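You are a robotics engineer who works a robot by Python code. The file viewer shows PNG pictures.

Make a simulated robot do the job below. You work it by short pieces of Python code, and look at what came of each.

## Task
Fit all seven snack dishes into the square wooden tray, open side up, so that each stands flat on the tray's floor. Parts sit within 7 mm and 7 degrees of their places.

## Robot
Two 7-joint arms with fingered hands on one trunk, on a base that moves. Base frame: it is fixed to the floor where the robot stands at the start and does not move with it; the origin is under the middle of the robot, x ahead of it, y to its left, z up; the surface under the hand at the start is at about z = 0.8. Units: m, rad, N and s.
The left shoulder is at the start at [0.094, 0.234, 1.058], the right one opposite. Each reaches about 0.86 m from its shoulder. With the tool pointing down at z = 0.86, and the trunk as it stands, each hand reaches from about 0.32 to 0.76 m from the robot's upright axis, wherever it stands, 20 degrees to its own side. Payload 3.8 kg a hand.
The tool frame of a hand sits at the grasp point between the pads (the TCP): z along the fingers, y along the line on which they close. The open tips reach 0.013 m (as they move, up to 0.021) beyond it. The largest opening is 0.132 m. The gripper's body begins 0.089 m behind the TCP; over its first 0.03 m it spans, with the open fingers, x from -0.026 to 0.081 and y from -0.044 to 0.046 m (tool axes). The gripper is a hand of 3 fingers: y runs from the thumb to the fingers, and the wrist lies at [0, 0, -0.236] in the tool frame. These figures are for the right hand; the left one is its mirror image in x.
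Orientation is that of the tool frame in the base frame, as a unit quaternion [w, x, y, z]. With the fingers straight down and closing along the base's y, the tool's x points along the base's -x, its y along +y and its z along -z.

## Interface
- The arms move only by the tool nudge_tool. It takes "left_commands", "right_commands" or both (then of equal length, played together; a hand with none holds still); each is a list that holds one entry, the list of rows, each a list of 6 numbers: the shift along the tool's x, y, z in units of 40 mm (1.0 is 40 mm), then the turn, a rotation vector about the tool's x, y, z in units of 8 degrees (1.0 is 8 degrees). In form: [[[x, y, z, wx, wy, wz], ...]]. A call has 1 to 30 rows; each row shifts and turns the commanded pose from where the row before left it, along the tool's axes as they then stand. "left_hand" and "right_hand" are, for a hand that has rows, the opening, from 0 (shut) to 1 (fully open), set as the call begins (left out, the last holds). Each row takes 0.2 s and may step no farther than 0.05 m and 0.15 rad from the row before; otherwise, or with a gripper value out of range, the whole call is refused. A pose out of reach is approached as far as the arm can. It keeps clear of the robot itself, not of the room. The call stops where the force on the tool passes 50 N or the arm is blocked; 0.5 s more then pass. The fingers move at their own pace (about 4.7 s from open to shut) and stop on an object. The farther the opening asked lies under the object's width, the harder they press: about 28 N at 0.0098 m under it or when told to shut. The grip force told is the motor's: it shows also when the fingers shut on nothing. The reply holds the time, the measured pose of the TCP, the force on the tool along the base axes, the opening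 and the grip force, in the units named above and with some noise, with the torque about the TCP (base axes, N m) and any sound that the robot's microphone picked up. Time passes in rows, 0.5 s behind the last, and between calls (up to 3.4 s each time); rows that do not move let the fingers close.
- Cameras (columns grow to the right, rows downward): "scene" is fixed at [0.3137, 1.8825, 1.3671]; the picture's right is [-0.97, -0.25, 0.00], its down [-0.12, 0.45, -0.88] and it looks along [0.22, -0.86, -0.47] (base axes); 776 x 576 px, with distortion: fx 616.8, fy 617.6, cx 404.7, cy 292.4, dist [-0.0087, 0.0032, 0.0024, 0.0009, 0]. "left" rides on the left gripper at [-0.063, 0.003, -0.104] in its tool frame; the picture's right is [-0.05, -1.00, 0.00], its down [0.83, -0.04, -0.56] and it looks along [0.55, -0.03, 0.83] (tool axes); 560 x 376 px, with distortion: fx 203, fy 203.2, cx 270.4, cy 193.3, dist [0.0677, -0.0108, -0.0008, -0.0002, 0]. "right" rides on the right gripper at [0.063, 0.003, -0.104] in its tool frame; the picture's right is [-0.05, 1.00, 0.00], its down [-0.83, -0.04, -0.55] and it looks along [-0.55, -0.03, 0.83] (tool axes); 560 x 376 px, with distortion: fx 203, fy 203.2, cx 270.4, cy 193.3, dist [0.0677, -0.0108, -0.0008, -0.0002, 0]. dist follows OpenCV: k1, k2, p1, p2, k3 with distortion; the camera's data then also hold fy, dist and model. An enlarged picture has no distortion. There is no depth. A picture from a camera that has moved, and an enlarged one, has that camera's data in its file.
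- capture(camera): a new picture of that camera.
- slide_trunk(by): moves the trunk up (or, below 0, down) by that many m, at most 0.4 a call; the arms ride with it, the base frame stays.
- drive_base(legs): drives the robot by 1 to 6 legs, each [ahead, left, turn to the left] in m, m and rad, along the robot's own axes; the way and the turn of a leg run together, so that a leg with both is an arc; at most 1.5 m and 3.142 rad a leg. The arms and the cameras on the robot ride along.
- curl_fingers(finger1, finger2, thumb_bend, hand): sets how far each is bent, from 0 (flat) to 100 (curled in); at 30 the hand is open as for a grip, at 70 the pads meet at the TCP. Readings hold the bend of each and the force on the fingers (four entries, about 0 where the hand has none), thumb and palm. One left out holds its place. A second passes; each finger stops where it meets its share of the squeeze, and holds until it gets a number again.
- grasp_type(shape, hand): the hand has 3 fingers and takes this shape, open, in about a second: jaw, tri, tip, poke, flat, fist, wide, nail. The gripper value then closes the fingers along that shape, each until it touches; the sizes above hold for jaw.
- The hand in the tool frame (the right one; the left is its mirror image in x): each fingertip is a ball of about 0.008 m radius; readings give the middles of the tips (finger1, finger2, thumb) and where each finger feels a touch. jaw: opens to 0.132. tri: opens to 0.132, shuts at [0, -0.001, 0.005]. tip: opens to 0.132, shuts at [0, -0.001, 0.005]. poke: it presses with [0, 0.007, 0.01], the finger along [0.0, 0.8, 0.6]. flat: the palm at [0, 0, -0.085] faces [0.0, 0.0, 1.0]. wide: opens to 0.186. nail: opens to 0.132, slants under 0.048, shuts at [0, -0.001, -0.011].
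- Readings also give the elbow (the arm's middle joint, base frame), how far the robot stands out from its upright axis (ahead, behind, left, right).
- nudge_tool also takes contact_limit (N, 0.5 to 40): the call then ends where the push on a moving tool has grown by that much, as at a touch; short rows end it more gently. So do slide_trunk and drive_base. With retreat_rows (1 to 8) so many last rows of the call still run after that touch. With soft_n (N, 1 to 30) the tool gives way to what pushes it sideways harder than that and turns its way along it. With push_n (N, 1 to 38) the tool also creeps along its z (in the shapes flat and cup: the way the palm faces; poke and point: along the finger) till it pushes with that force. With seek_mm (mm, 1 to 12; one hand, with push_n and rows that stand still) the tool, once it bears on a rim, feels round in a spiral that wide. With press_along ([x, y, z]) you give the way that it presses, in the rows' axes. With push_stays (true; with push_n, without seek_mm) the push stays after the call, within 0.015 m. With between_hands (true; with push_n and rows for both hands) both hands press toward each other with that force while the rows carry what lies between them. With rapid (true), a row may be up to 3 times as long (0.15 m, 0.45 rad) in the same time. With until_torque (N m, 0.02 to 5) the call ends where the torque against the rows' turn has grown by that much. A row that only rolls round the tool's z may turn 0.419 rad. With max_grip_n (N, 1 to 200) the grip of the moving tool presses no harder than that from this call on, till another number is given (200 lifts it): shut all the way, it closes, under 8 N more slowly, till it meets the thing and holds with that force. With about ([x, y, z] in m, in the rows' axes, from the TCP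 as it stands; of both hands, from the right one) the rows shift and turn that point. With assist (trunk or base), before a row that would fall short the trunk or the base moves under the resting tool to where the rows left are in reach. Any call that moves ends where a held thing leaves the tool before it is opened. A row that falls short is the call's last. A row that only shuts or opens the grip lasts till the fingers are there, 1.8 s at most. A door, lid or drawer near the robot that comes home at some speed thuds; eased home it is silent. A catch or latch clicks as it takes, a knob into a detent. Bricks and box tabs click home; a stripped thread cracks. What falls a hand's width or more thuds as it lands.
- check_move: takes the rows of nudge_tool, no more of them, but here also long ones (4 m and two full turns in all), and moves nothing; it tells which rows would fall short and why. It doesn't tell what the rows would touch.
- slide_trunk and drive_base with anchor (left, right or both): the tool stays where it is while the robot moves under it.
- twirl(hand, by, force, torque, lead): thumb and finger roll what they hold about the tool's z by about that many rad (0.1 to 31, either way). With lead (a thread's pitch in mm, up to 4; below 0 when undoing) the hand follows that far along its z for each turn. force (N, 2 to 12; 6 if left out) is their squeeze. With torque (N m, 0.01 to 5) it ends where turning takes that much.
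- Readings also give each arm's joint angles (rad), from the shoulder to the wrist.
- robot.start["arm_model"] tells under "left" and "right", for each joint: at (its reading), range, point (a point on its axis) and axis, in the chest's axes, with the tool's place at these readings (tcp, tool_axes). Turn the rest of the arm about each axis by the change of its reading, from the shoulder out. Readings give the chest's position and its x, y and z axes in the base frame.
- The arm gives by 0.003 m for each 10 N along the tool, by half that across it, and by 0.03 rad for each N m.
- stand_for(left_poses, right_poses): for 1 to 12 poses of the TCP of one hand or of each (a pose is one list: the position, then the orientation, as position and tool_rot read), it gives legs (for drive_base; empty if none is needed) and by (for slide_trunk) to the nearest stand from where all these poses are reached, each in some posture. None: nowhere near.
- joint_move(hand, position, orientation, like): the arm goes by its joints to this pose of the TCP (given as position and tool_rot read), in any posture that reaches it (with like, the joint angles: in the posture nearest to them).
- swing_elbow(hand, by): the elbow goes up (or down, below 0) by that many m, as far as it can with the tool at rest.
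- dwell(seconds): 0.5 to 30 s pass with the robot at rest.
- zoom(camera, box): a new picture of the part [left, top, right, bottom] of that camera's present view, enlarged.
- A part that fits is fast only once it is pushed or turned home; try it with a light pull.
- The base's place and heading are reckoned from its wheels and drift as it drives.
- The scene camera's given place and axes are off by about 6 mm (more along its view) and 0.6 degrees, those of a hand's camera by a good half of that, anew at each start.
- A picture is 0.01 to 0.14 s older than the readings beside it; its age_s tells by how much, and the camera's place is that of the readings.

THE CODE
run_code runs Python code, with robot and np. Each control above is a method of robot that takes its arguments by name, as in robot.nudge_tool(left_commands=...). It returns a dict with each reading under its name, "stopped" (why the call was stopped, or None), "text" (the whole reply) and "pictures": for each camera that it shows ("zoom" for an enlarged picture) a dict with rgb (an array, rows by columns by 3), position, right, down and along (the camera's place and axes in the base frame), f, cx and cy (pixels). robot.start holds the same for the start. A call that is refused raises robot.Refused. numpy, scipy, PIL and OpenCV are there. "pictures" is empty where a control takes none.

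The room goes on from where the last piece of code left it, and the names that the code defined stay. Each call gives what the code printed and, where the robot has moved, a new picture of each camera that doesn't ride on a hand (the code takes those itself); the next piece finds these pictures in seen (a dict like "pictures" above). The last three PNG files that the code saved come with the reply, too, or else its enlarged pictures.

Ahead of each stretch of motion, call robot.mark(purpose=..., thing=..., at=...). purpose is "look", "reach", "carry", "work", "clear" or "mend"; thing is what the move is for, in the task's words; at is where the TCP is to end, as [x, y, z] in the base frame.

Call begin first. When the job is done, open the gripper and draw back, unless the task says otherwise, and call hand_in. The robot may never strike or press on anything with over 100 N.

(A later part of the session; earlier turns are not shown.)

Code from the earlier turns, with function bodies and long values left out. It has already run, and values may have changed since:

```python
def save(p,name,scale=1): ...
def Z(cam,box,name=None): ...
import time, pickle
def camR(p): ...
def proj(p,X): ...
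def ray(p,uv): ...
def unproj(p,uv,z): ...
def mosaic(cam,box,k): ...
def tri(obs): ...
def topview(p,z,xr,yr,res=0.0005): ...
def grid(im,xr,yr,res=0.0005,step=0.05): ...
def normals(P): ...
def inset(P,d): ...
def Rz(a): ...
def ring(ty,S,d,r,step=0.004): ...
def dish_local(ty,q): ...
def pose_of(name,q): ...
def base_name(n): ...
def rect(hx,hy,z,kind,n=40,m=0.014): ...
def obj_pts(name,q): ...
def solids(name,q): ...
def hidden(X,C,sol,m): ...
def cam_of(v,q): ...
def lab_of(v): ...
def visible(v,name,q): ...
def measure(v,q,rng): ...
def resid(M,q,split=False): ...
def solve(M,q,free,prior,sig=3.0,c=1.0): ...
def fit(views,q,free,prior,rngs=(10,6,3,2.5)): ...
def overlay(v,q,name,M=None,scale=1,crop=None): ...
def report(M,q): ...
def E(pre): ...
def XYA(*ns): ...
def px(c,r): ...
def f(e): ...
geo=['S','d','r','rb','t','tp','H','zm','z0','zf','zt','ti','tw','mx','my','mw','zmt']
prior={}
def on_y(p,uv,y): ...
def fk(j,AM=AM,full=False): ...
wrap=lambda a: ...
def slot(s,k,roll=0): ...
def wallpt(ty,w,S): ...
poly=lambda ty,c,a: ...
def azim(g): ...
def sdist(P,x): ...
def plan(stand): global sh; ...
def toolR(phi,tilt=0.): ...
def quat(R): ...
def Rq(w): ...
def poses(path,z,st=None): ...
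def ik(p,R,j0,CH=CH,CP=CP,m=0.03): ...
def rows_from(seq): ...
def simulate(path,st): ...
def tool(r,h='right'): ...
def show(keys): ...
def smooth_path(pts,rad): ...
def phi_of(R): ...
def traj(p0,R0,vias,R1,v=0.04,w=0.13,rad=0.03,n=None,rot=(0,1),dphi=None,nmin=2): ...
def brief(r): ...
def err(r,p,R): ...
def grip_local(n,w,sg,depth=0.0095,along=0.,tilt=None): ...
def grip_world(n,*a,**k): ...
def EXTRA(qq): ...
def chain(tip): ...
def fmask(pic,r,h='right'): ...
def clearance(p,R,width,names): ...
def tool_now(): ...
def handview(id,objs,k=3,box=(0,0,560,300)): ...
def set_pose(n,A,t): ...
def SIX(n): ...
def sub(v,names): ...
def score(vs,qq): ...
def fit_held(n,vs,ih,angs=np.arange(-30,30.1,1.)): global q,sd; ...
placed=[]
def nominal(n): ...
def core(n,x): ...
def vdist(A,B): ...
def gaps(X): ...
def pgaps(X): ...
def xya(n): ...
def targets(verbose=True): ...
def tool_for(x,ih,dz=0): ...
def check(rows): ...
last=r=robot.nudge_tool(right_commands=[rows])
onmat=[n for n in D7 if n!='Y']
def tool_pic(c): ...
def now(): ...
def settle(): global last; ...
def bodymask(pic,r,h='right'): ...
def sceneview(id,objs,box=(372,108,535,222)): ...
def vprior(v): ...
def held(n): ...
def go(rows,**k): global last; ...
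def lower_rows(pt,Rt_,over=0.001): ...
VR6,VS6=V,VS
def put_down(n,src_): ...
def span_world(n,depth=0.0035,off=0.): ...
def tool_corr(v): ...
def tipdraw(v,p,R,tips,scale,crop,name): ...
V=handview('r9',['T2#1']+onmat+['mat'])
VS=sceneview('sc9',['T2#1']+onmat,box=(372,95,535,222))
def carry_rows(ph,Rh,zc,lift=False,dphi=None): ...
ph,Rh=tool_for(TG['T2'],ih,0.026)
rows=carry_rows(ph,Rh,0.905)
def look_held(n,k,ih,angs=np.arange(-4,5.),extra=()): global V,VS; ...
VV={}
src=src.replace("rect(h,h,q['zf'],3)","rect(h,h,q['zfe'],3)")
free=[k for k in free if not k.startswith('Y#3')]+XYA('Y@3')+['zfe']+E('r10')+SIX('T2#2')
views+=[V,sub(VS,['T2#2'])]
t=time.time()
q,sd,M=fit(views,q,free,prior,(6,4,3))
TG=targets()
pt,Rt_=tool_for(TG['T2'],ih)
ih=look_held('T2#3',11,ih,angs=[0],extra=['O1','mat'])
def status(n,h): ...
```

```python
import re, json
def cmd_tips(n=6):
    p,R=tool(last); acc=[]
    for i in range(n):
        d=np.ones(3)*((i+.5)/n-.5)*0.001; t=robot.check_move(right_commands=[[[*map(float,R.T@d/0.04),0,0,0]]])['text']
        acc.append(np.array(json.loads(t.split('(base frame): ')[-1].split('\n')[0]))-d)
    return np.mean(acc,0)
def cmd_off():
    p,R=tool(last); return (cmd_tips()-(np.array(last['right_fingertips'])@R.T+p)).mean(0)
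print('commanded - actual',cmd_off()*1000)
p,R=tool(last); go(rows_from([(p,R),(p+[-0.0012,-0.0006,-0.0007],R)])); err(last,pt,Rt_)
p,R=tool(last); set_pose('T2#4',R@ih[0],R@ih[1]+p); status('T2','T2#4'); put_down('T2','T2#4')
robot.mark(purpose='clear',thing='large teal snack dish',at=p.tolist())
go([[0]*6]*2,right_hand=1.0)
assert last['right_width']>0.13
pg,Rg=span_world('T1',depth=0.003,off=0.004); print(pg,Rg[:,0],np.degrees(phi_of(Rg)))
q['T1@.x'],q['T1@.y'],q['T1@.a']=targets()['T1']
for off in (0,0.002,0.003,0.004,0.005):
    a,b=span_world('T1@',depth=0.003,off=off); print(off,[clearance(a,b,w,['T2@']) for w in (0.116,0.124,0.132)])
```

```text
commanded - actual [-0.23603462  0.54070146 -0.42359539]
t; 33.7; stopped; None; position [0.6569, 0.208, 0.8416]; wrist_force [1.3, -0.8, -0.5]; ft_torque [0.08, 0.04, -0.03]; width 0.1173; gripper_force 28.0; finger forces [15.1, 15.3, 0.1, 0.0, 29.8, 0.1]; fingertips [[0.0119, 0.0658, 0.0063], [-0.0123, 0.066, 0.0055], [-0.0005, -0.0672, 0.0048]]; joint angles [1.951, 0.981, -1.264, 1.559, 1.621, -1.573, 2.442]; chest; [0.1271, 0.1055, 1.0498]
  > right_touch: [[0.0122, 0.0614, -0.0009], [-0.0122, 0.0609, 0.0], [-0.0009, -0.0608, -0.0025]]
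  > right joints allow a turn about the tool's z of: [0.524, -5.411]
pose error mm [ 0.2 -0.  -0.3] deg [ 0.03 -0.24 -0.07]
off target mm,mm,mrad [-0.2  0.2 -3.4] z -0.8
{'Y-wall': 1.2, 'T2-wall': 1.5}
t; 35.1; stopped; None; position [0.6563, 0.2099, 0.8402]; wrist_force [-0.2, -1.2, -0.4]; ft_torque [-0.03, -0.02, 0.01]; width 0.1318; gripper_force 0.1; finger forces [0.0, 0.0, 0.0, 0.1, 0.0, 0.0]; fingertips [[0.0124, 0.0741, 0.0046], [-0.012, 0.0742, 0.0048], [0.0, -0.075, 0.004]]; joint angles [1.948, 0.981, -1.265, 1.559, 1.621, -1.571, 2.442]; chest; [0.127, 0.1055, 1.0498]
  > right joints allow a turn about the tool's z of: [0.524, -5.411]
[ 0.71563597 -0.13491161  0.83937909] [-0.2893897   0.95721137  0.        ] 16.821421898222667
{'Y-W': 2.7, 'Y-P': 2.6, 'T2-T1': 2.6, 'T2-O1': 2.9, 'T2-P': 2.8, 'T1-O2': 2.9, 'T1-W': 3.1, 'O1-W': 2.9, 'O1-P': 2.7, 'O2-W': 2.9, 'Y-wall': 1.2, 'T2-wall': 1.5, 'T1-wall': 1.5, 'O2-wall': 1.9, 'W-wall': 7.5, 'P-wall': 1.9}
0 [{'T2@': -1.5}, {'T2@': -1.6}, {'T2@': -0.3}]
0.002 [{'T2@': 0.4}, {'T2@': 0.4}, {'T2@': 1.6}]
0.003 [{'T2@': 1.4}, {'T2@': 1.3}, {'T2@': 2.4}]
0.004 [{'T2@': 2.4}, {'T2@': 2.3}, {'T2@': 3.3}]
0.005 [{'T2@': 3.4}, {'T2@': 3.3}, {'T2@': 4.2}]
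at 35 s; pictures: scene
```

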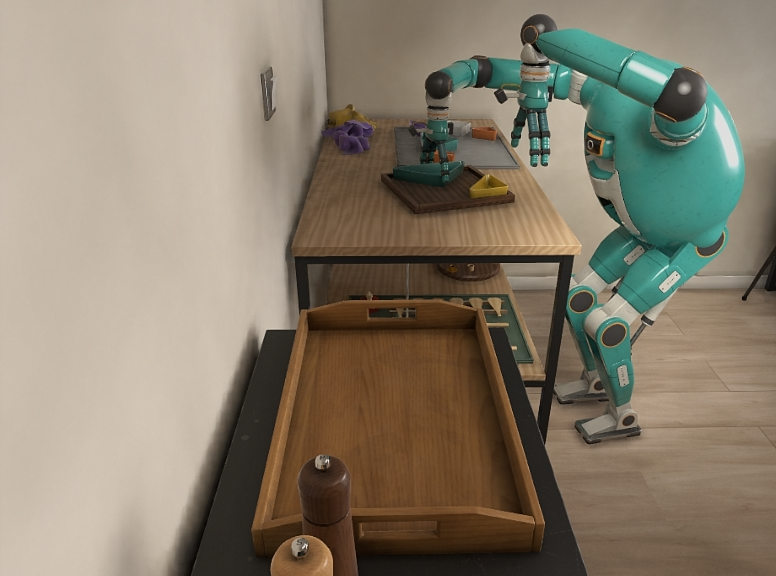

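```python
def reach_rows(pre,Rg,zc,updir=(0,0),dphi=None,n=None):
    p,R=tool(last); vias=[[p[0]+updir[0],p[1]+updir[1],zc],[pre[0],pre[1],zc],pre]; L=np.linalg.norm(np.diff([p]+vias,axis=0),axis=1).sum()
    return traj(p,R,vias,Rg,rot=(0.028/L,1),rad=0.03,dphi=dphi,n=n)
pg,Rg=span_world('T1',depth=0.003,off=0.0035); pre=pg+[0,0,0.04]
rows=reach_rows(pre,Rg,0.905); print(len(rows)); check(rows)
robot.mark(purpose='reach',thing='second large teal snack dish',at=pg.tolist())
go(rows); err(last,pre,Rg); print('commanded - actual',cmd_off()*1000)
def look_free(k,target):
    global V,VS,q,sd
    PL=[x+'@' for x in placed]
    V=handview('r%d'%k,onmat+PL+['mat','tray'],box=(0,0,560,376)); VS=sceneview('sc%d'%k,onmat+PL+['tray']); VV[k]=(V,VS)
    q,sd,M=fit([V],q,vprior(V),prior,(8,5,3))
    fr=XYA(target,PL[-1]); old=np.array([q[x] for x in fr])
    q,sd,M=fit([V,VS],q,vprior(V)+fr,{**prior,**{x:(q[x],0.01 if x.endswith('.a') else 0.001) for x in fr}},(5,3)); report(M,q); show(E(V['id']))
    print(fr,((np.array([q[x] for x in fr])-old)*1000).round(1))
look_free(12,'T1'); overlay(V,q,'a.png',scale=0.7); overlay(VS,q,'b.png',scale=1.5)
```

```text
15
t; 38.5; stopped; None; position [0.7158, -0.1348, 0.8783]; wrist_force [0.3, 0.7, 0.0]; ft_torque [0.01, 0.0, 0.01]; width 0.1318; gripper_force 0.1; finger forces [0.1, 0.1, 0.1, 0.0, 0.0, 0.1]; fingertips [[0.0124, 0.0741, 0.0046], [-0.012, 0.0742, 0.0048], [0.0, -0.075, 0.004]]; joint angles [1.623, 1.817, -1.11, 1.702, 1.81, -1.522, 0.471]; chest; [0.127, 0.1055, 1.0502]
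  > right joints allow a turn about the tool's z of: [2.443, -3.491]
pose error mm [-1.5  1.2 -1.9] deg [0.04 0.51 0.18]
commanded - actual [ 1.58411426 -0.85376465  1.97635048]
r12 T1:125/0.49 W:91/0.53 P:113/0.54 mat:34/0.77
sc12 T1:94/0.49 O1:79/0.00 O2:110/0.50 W:95/0.25 P:70/0.25 Y@:105/0.25 T2@:223/0.22 tray:166/0.25
r12.e0 0.0006(0.3) | r12.e1 0.0003(0.3) | r12.e2 -0.0003(0.3) | r12.e3 0.0002(0.8) | r12.e4 0.0009(0.9) | r12.e5 0.0005(0.8)
['T1.x', 'T1.y', 'T1.a', 'T2@.x', 'T2@.y', 'T2@.a'] [-0.2  0.3  1.4  0.2 -0.3  0.2]
at 39 s; pictures: scene, a.png, b.png
```

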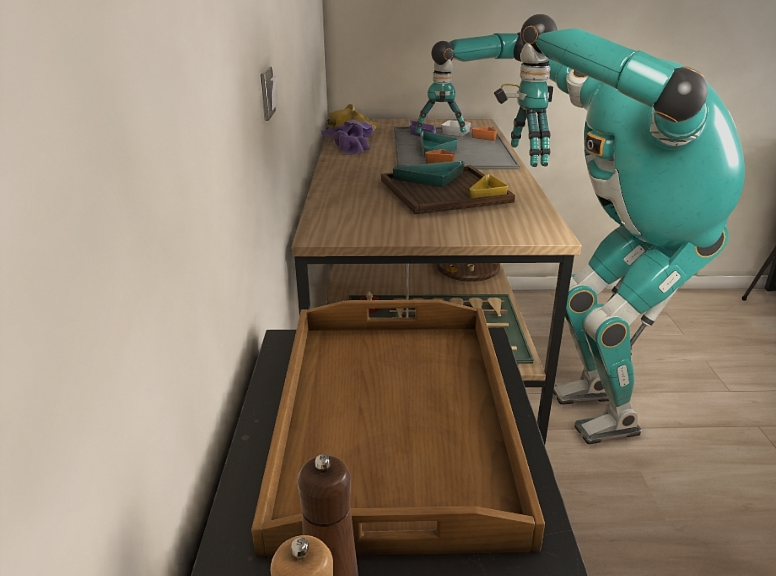

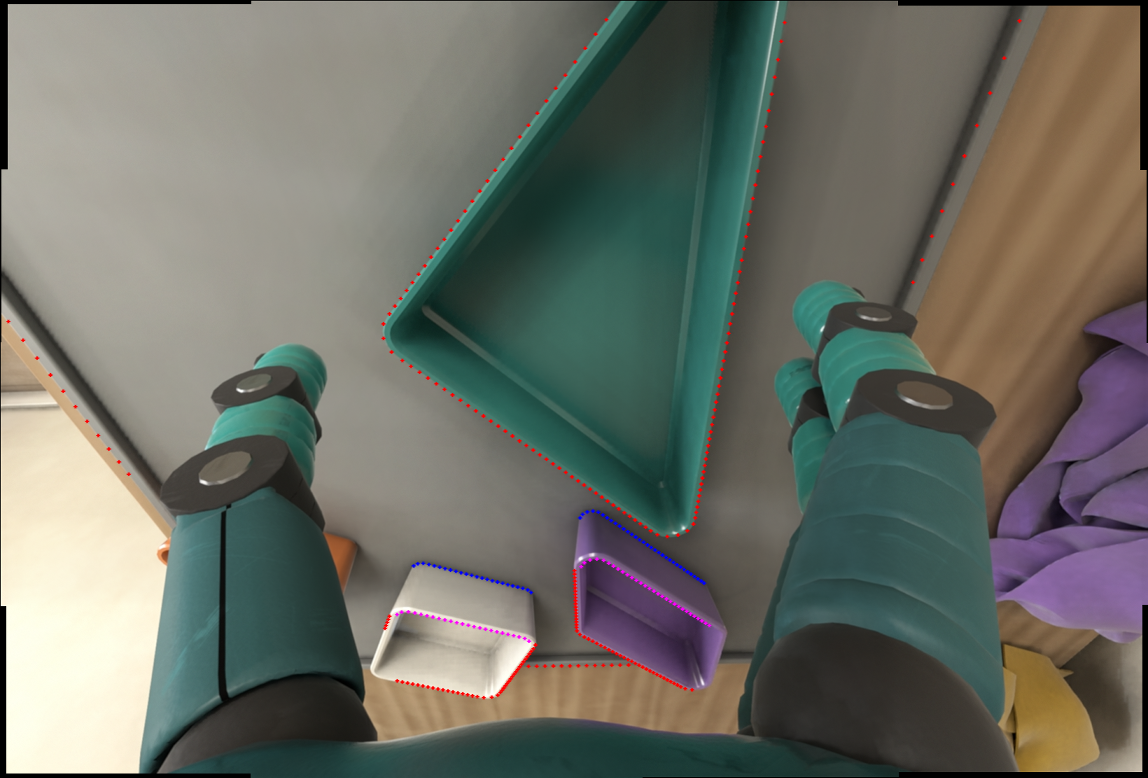

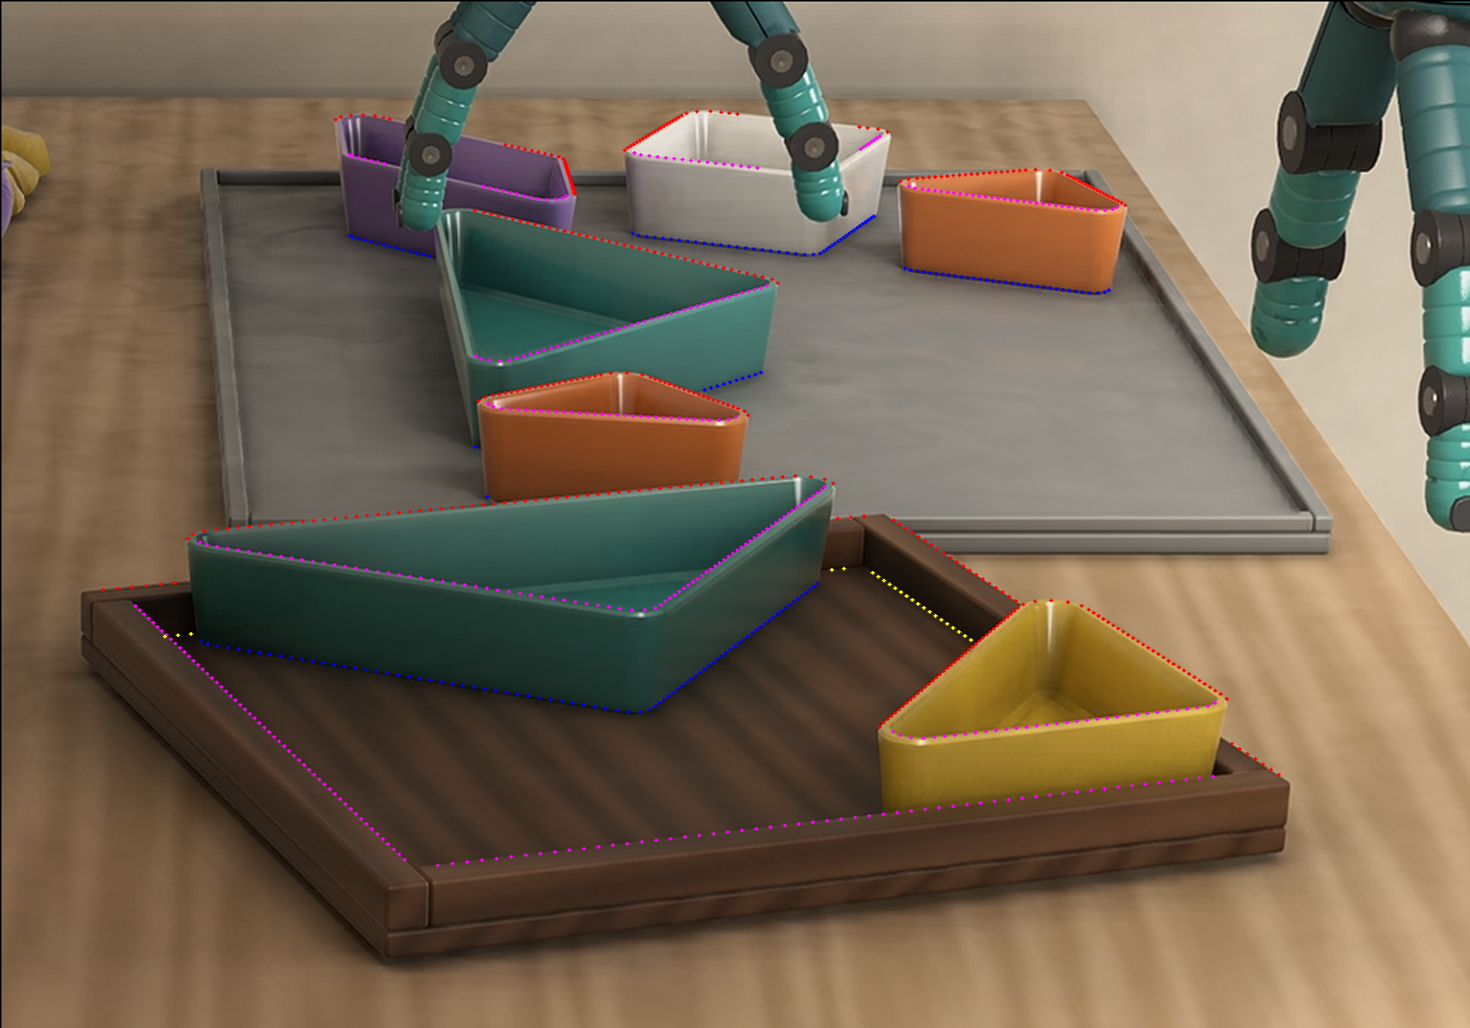

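```python
def start_pose(v,k=0.5):
    p,R=tool_corr(v); pc=tool(last)[0]+cmd_off(); return p+(pc-p)*k,R
pg,Rg=span_world('T1',depth=0.003,off=0.0035); print(clearance(pg,Rg,0.132,['T1','P','O1']))
p,R=start_pose(V)
go(traj(p,R,[np.r_[pg[:2],p[2]-0.015],pg],Rg,n=5,rot=(0,0.5))); err(last,pg,Rg); print('commanded - actual',cmd_off()*1000)
assert last['stopped'] is None and np.linalg.norm(tool(last)[0]-pg)<0.0025 and max(last['right_finger forces'])<1
go([[0]*6],right_hand=0); err(last,pg,Rg)
ih=held('T1'); onmat.remove('T1')
ih=look_held('T1#0',13,ih,[0],extra=onmat+['mat']); show(E('r13')); overlay(V,q,'a.png',scale=0.7); overlay(VS,q,'b.png',scale=3,crop=(200,60,600,340))
```

```text
{'T1': 1.6, 'P': 117.2, 'O1': 112.3}
t; 39.9; stopped; None; position [0.716, -0.1357, 0.8413]; wrist_force [-0.1, -1.0, 1.2]; ft_torque [0.0, 0.0, -0.01]; width 0.1318; gripper_force 0.2; finger forces [0.1, 0.0, 0.0, 0.1, 0.0, 0.0]; fingertips [[0.0124, 0.0741, 0.0046], [-0.012, 0.0742, 0.0048], [0.0, -0.075, 0.004]]; joint angles [1.552, 1.81, -1.141, 1.723, 1.784, -1.408, 0.475]; chest; [0.1269, 0.1055, 1.0502]
  > right joints allow a turn about the tool's z of: [2.443, -3.491]
pose error mm [ 0.8 -1.8  1. ] deg [ 0.16 -0.06  0.02]
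commanded - actual [-0.23179494  1.35636904 -0.20196239]
t; 41.4; stopped; None; position [0.7157, -0.1361, 0.8411]; wrist_force [-0.5, 1.8, 0.3]; ft_torque [-0.03, 0.22, -0.04]; width 0.1181; gripper_force 28.1; finger forces [14.3, 15.1, 0.1, 0.0, 28.9, 0.0]; fingertips [[0.0127, 0.0658, 0.0063], [-0.0118, 0.0656, 0.0057], [0.0002, -0.0666, 0.0045]]; joint angles [1.553, 1.81, -1.141, 1.728, 1.778, -1.412, 0.482]; chest; [0.1269, 0.1055, 1.0502]
  > right_touch: [[0.0115, 0.0608, 0.0009], [-0.0125, 0.0617, -0.0005], [-0.0008, -0.0614, -0.0016]]
  > right joints allow a turn about the tool's z of: [2.443, -3.491]
pose error mm [ 0.5 -1.3  0.5] deg [-0.26 -0.25 -0.22]
r13 T1#0:78/0.23 W:48/0.87 P:70/0.35 mat:26/0.88
sc13 T1#0:87/0.53 Y@:105/0.00 T2@:221/0.25 tray:165/0.25
turn in hand deg [ 0.2 -0.5  0. ] slip mm [-0.6  0.8  0.6] tilt [-0.5  0. ] pivot in dish [0.0027 0.0187 0.027 ]
r13.e0 0.0000(0.3) | r13.e1 -0.0004(0.4) | r13.e2 0.0003(0.4) | r13.e3 0.0007(0.8) | r13.e4 0.0001(0.9) | r13.e5 0.0001(0.9)
at 41 s; pictures: scene, a.png, b.png
```

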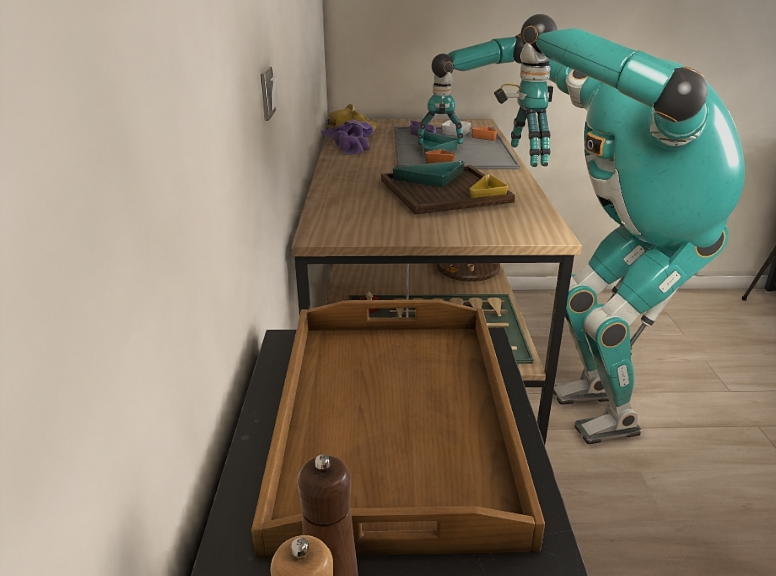

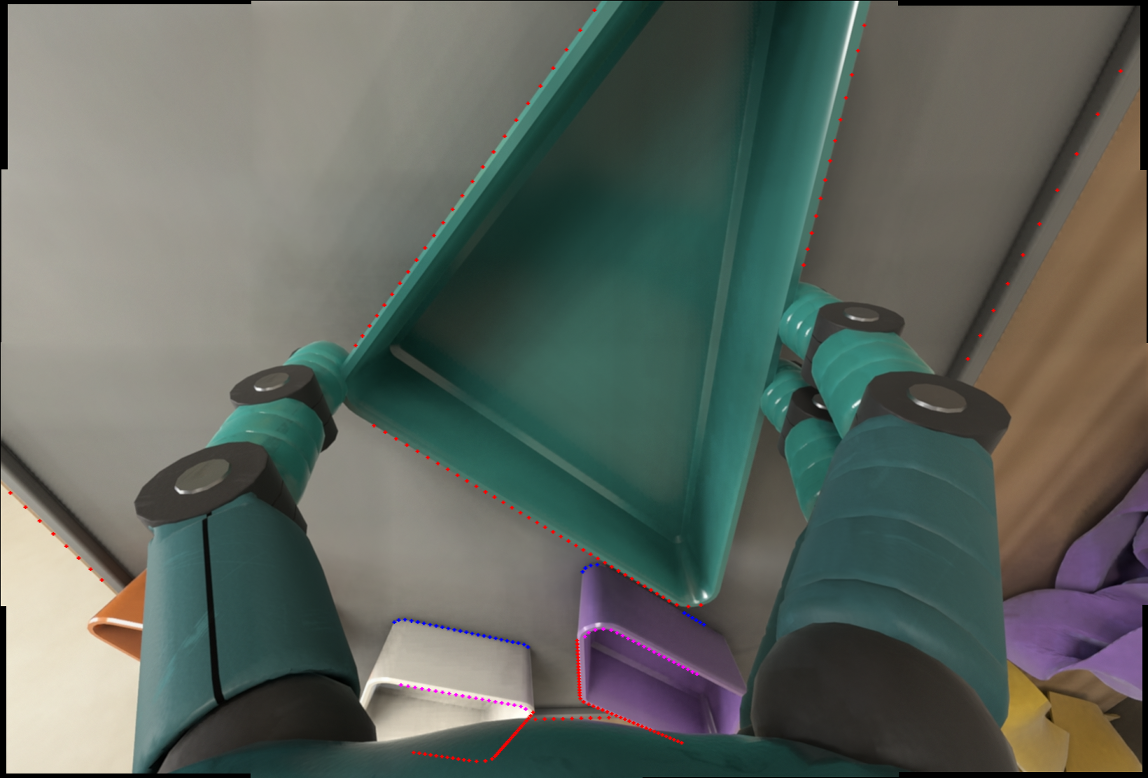

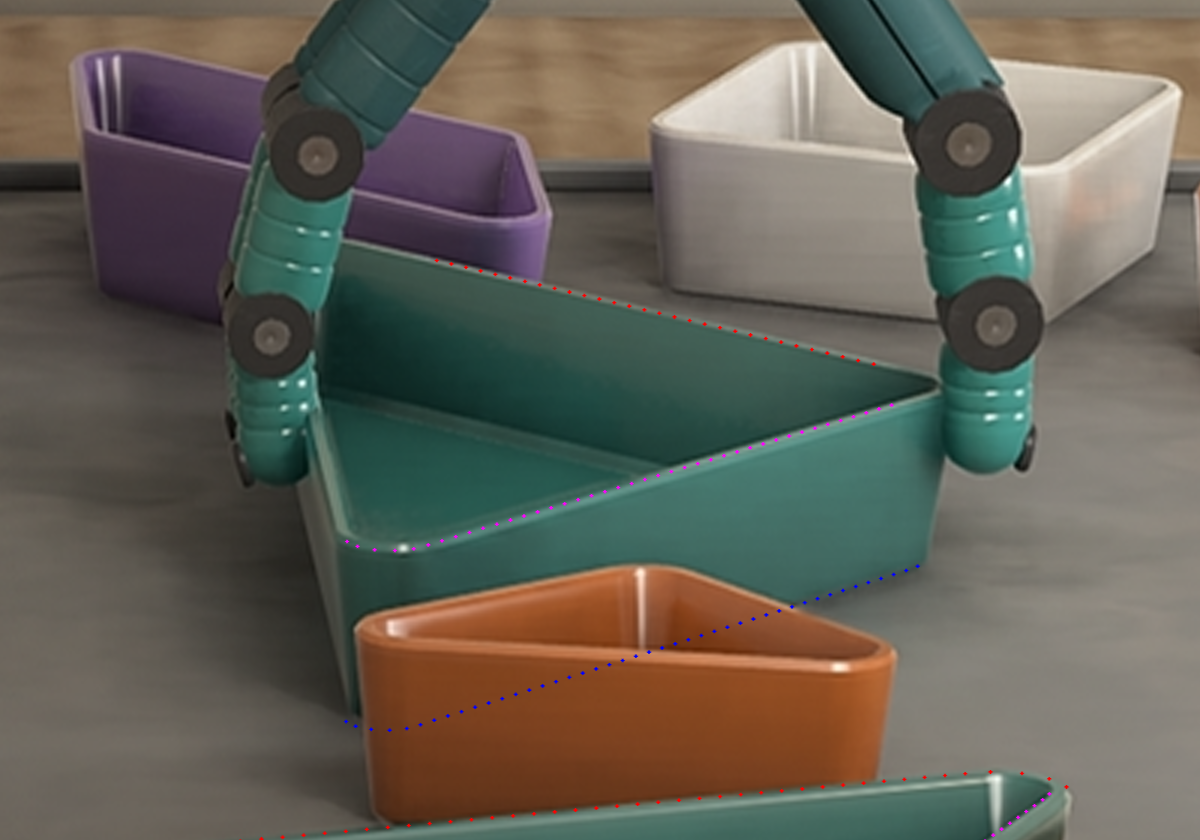

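```python
def handview(id,objs,k=3,box=(0,0,560,376)):
    m=mosaic('right',list(box),k); return dict(id=id,pic=m,objs=list(objs),mask=fmask(m,last)+[np.array([(180,1085),(600,1035),(850,1020),(1100,1045),(1450,1060),(1450,1200),(180,1200)])],r=last,w=0.6)
def look_held(n,k,ih,angs=np.arange(-4,5.),extra=()):
    global V,VS
    PL=[x+'@' for x in placed]
    V=handview('r%d'%k,[n]+PL+['tray']+onmat+['mat']); VS=sceneview('sc%d'%k,[n]+PL+['tray']); VS['occ']=list(onmat)+['mat']
    VV[k]=(V,VS); out=fit_held(n,[V,VS],ih,angs); show(E(V['id'])); return out
ZR=[[0]*6]
TG=targets(); robot.mark(purpose='carry',thing='second large teal snack dish',at=tool_for(TG['T1'],ih)[0].tolist())
ph,Rh=tool_for(TG['T1'],ih,0.040); rows=carry_rows(ph,Rh,0.905,lift=True); print(len(rows)); check(rows)
go(rows+ZR); err(last,ph,Rh); print('commanded - actual',cmd_off()*1000)
ih=look_held('T1#1',14,ih); status('T1','T1#1'); overlay(V,q,'a.png'); overlay(VS,q,'b.png',scale=1.5)
pt,Rt_=tool_for(TG['T1'],ih); print(clearance(pt,Rt_,0.116,['T2@']))
```

```text
{'Y-W': 2.7, 'Y-P': 2.7, 'T2-T1': 2.7, 'T2-O1': 2.9, 'T2-P': 3.0, 'T1-O2': 3.0, 'T1-W': 3.1, 'O1-W': 2.9, 'O1-P': 2.7, 'O2-W': 3.0, 'Y-wall': 1.2, 'T2-wall': 1.1, 'T1-wall': 1.6, 'O2-wall': 1.9, 'W-wall': 7.6, 'P-wall': 2.0}
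18
t; 45.6; stopped; None; position [0.6714, 0.304, 0.8852]; wrist_force [0.8, -0.6, -2.8]; ft_torque [-0.04, 0.04, -0.01]; width 0.1178; gripper_force 28.1; finger forces [14.3, 15.0, 0.1, 0.1, 28.4, 0.0]; fingertips [[0.0127, 0.0658, 0.0063], [-0.0118, 0.0656, 0.0057], [0.0002, -0.0666, 0.0045]]; joint angles [2.066, 0.663, -1.206, 1.108, 1.58, -1.686, 0.759]; chest; [0.1272, 0.107, 1.0514]
  > right_touch: [[0.0113, 0.0609, 0.0019], [-0.0123, 0.0603, 0.0001], [-0.0015, -0.0612, -0.0013]]
  > right joints allow a turn about the tool's z of: [2.269, -3.665]
pose error mm [ 0.7 -0.2  1.9] deg [ 0.29 -0.23 -0.36]
commanded - actual [-1.10762139  0.91203148  0.35522879]
r14 T1#1:72/0.15 Y@:55/0.79 T2@:29/0.14 tray:31/0.51 O1:26/0.52 mat:84/0.34
sc14 T1#1:179/0.22 Y@:105/0.00 T2@:107/0.25 tray:170/0.25
turn in hand deg [-0.3  0.1 -0.1] slip mm [ 0.  -0.7 -0.1] tilt [ 0.6 -0.4] pivot in dish [0.0027 0.018  0.0269]
r14.e0 -0.0004(0.3) | r14.e1 -0.0004(0.3) | r14.e2 -0.0003(0.3) | r14.e3 0.0007(0.8) | r14.e4 -0.0000(0.8) | r14.e5 -0.0003(0.9)
off target mm,mm,mrad [ 0.4 -0.4 -5. ] z 42.3
{'T2-T1': 2.3, 'Y-wall': 1.2, 'T2-wall': 1.1, 'T1-wall': 1.0}
{'T2@': 1.7}
at 46 s; pictures: scene, a.png, b.png
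```

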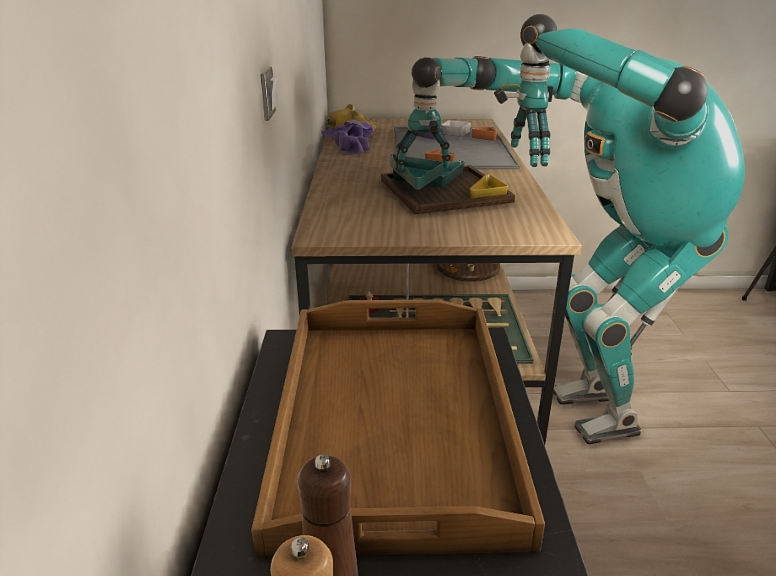

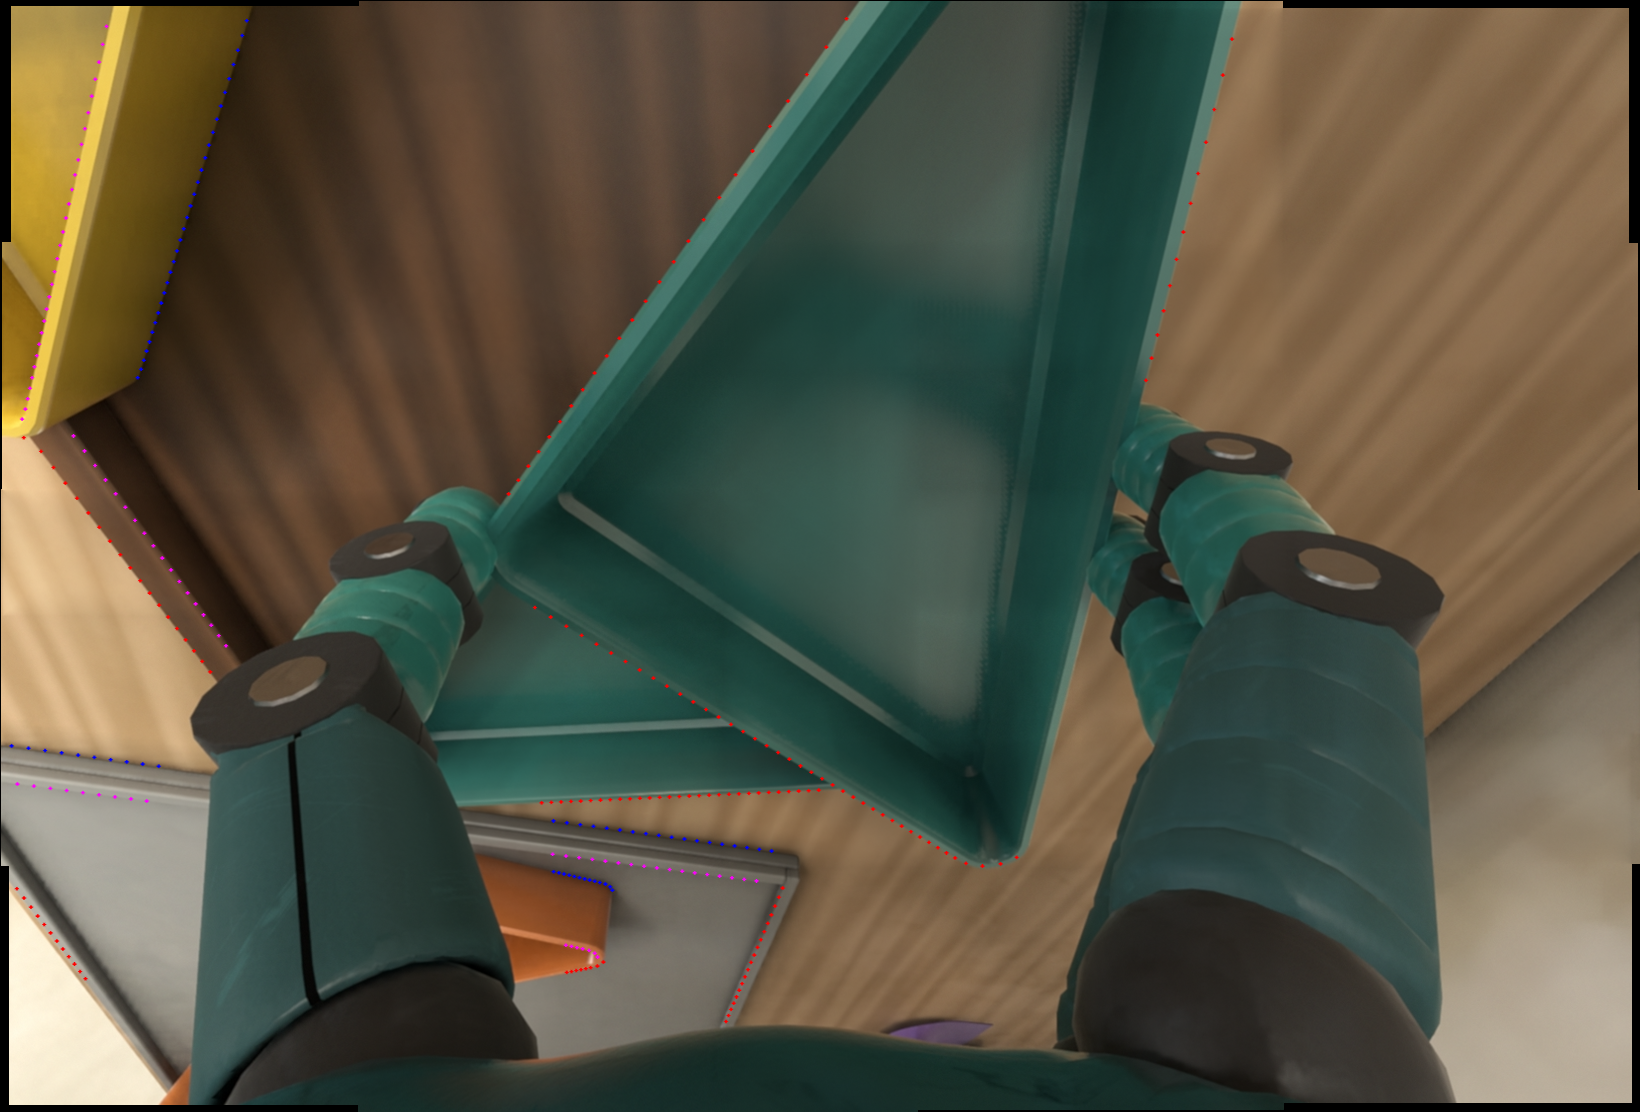

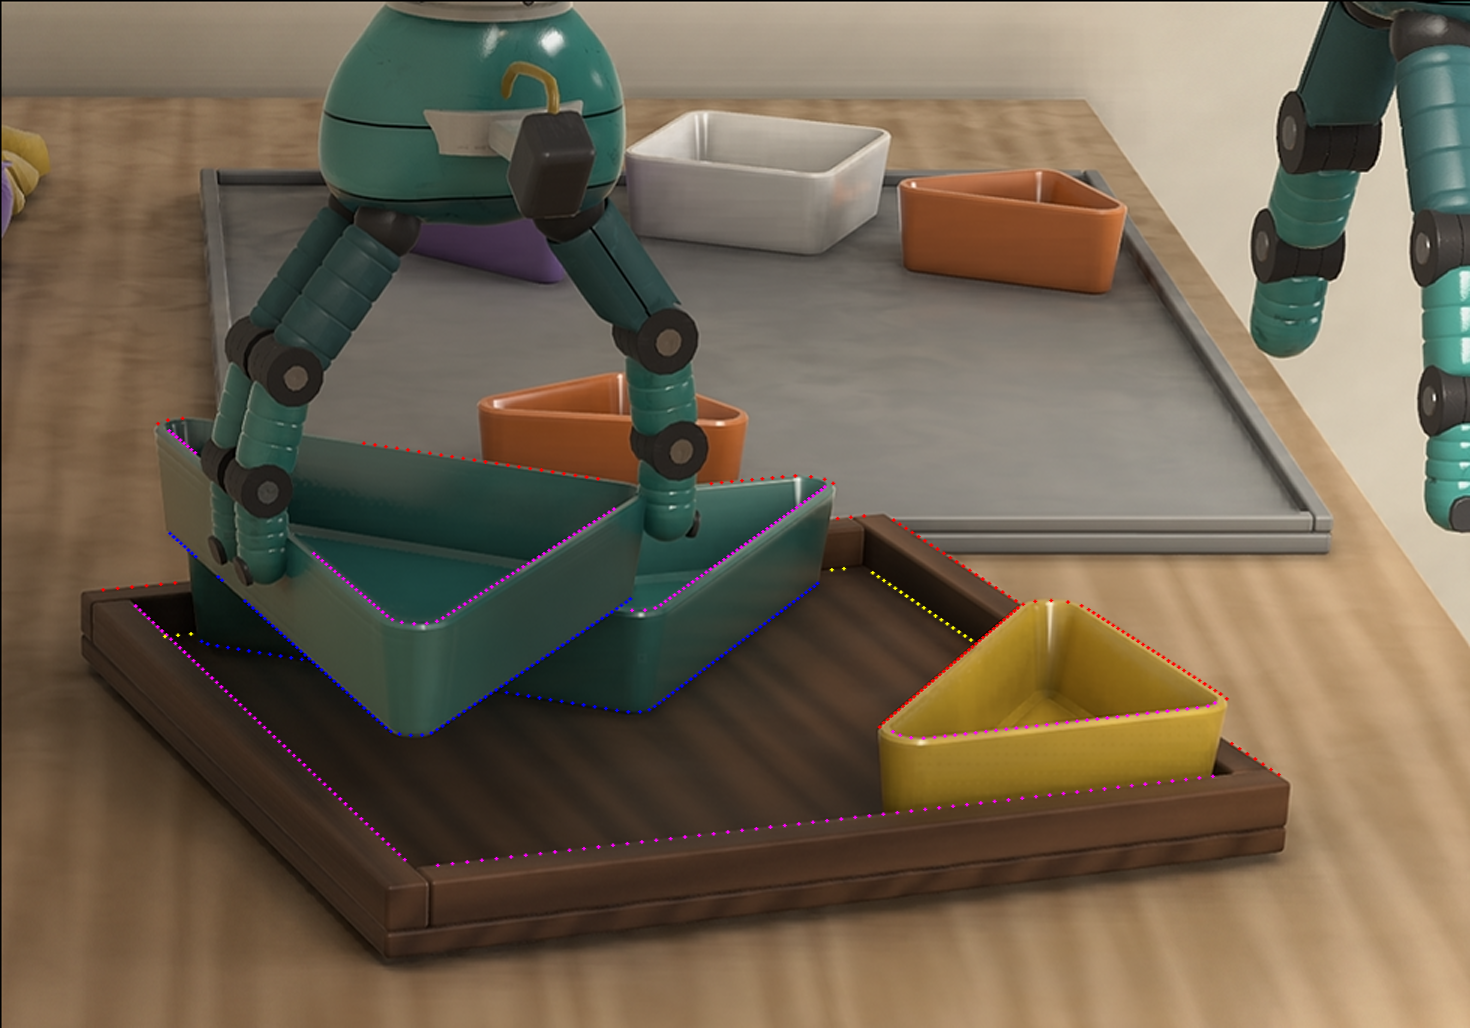

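```python
def set_down(n,h,k):
    global ih,pt,Rt_
    ih=held(h); pt,Rt_=tool_for(TG[n],ih); adj=start_pose(V)[0]-tool_corr(V)[0]
    go(lower_rows(pt-adj,Rt_,over=0.0015),contact_limit=5); err(last,pt,Rt_)
    ih=look_held(n+'#d',k,ih,angs=np.arange(-2,3.)); status(n,n+'#d')
set_down('T1','T1#1',15); overlay(V,q,'a.png'); overlay(VS,q,'b.png',scale=1.5)
```

```text
t; 48.3; stopped; None; position [0.6705, 0.306, 0.8434]; wrist_force [-0.2, -0.1, 1.0]; ft_torque [0.0, 0.01, -0.02]; width 0.1171; gripper_force 28.2; finger forces [14.2, 14.1, 0.0, 0.0, 28.2, 0.0]; fingertips [[0.0127, 0.0658, 0.0063], [-0.0118, 0.0656, 0.0057], [0.0002, -0.0666, 0.0045]]; joint angles [2.019, 0.648, -1.25, 1.112, 1.567, -1.621, 0.757]; chest; [0.1276, 0.1063, 1.0513]
  > right_touch: [[0.011, 0.0609, 0.0009], [-0.0121, 0.0615, 0.0002], [-0.0009, -0.0602, -0.0022]]
  > right joints allow a turn about the tool's z of: [2.269, -3.665]
pose error mm [-2.8  1.2 -0.6] deg [ 0.06 -0.02  0.15]
r15 T1#d:79/0.22 Y@:22/0.59 T2@:70/0.95 tray:23/0.10 O1:6/0.20 mat:41/0.30
sc15 T1#d:124/0.32 Y@:105/0.00 T2@:116/0.25 tray:149/0.25
turn in hand deg [ 0.2 -0.2  0. ] slip mm [-1.1  0.5 -0.8] tilt [-0.2  0.1] pivot in dish [0.0038 0.0185 0.0261]
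r15.e0 0.0001(0.3) | r15.e1 0.0006(0.3) | r15.e2 0.0002(0.3) | r15.e3 -0.0004(0.8) | r15.e4 0.0000(0.8) | r15.e5 0.0001(0.9)
off target mm,mm,mrad [-1.8  0.5  2.3] z 0.1
{'T2-T1': 2.7, 'Y-wall': 1.2, 'T2-wall': 1.1, 'T1-wall': 2.7}
at 48 s; pictures: scene, a.png, b.png
```

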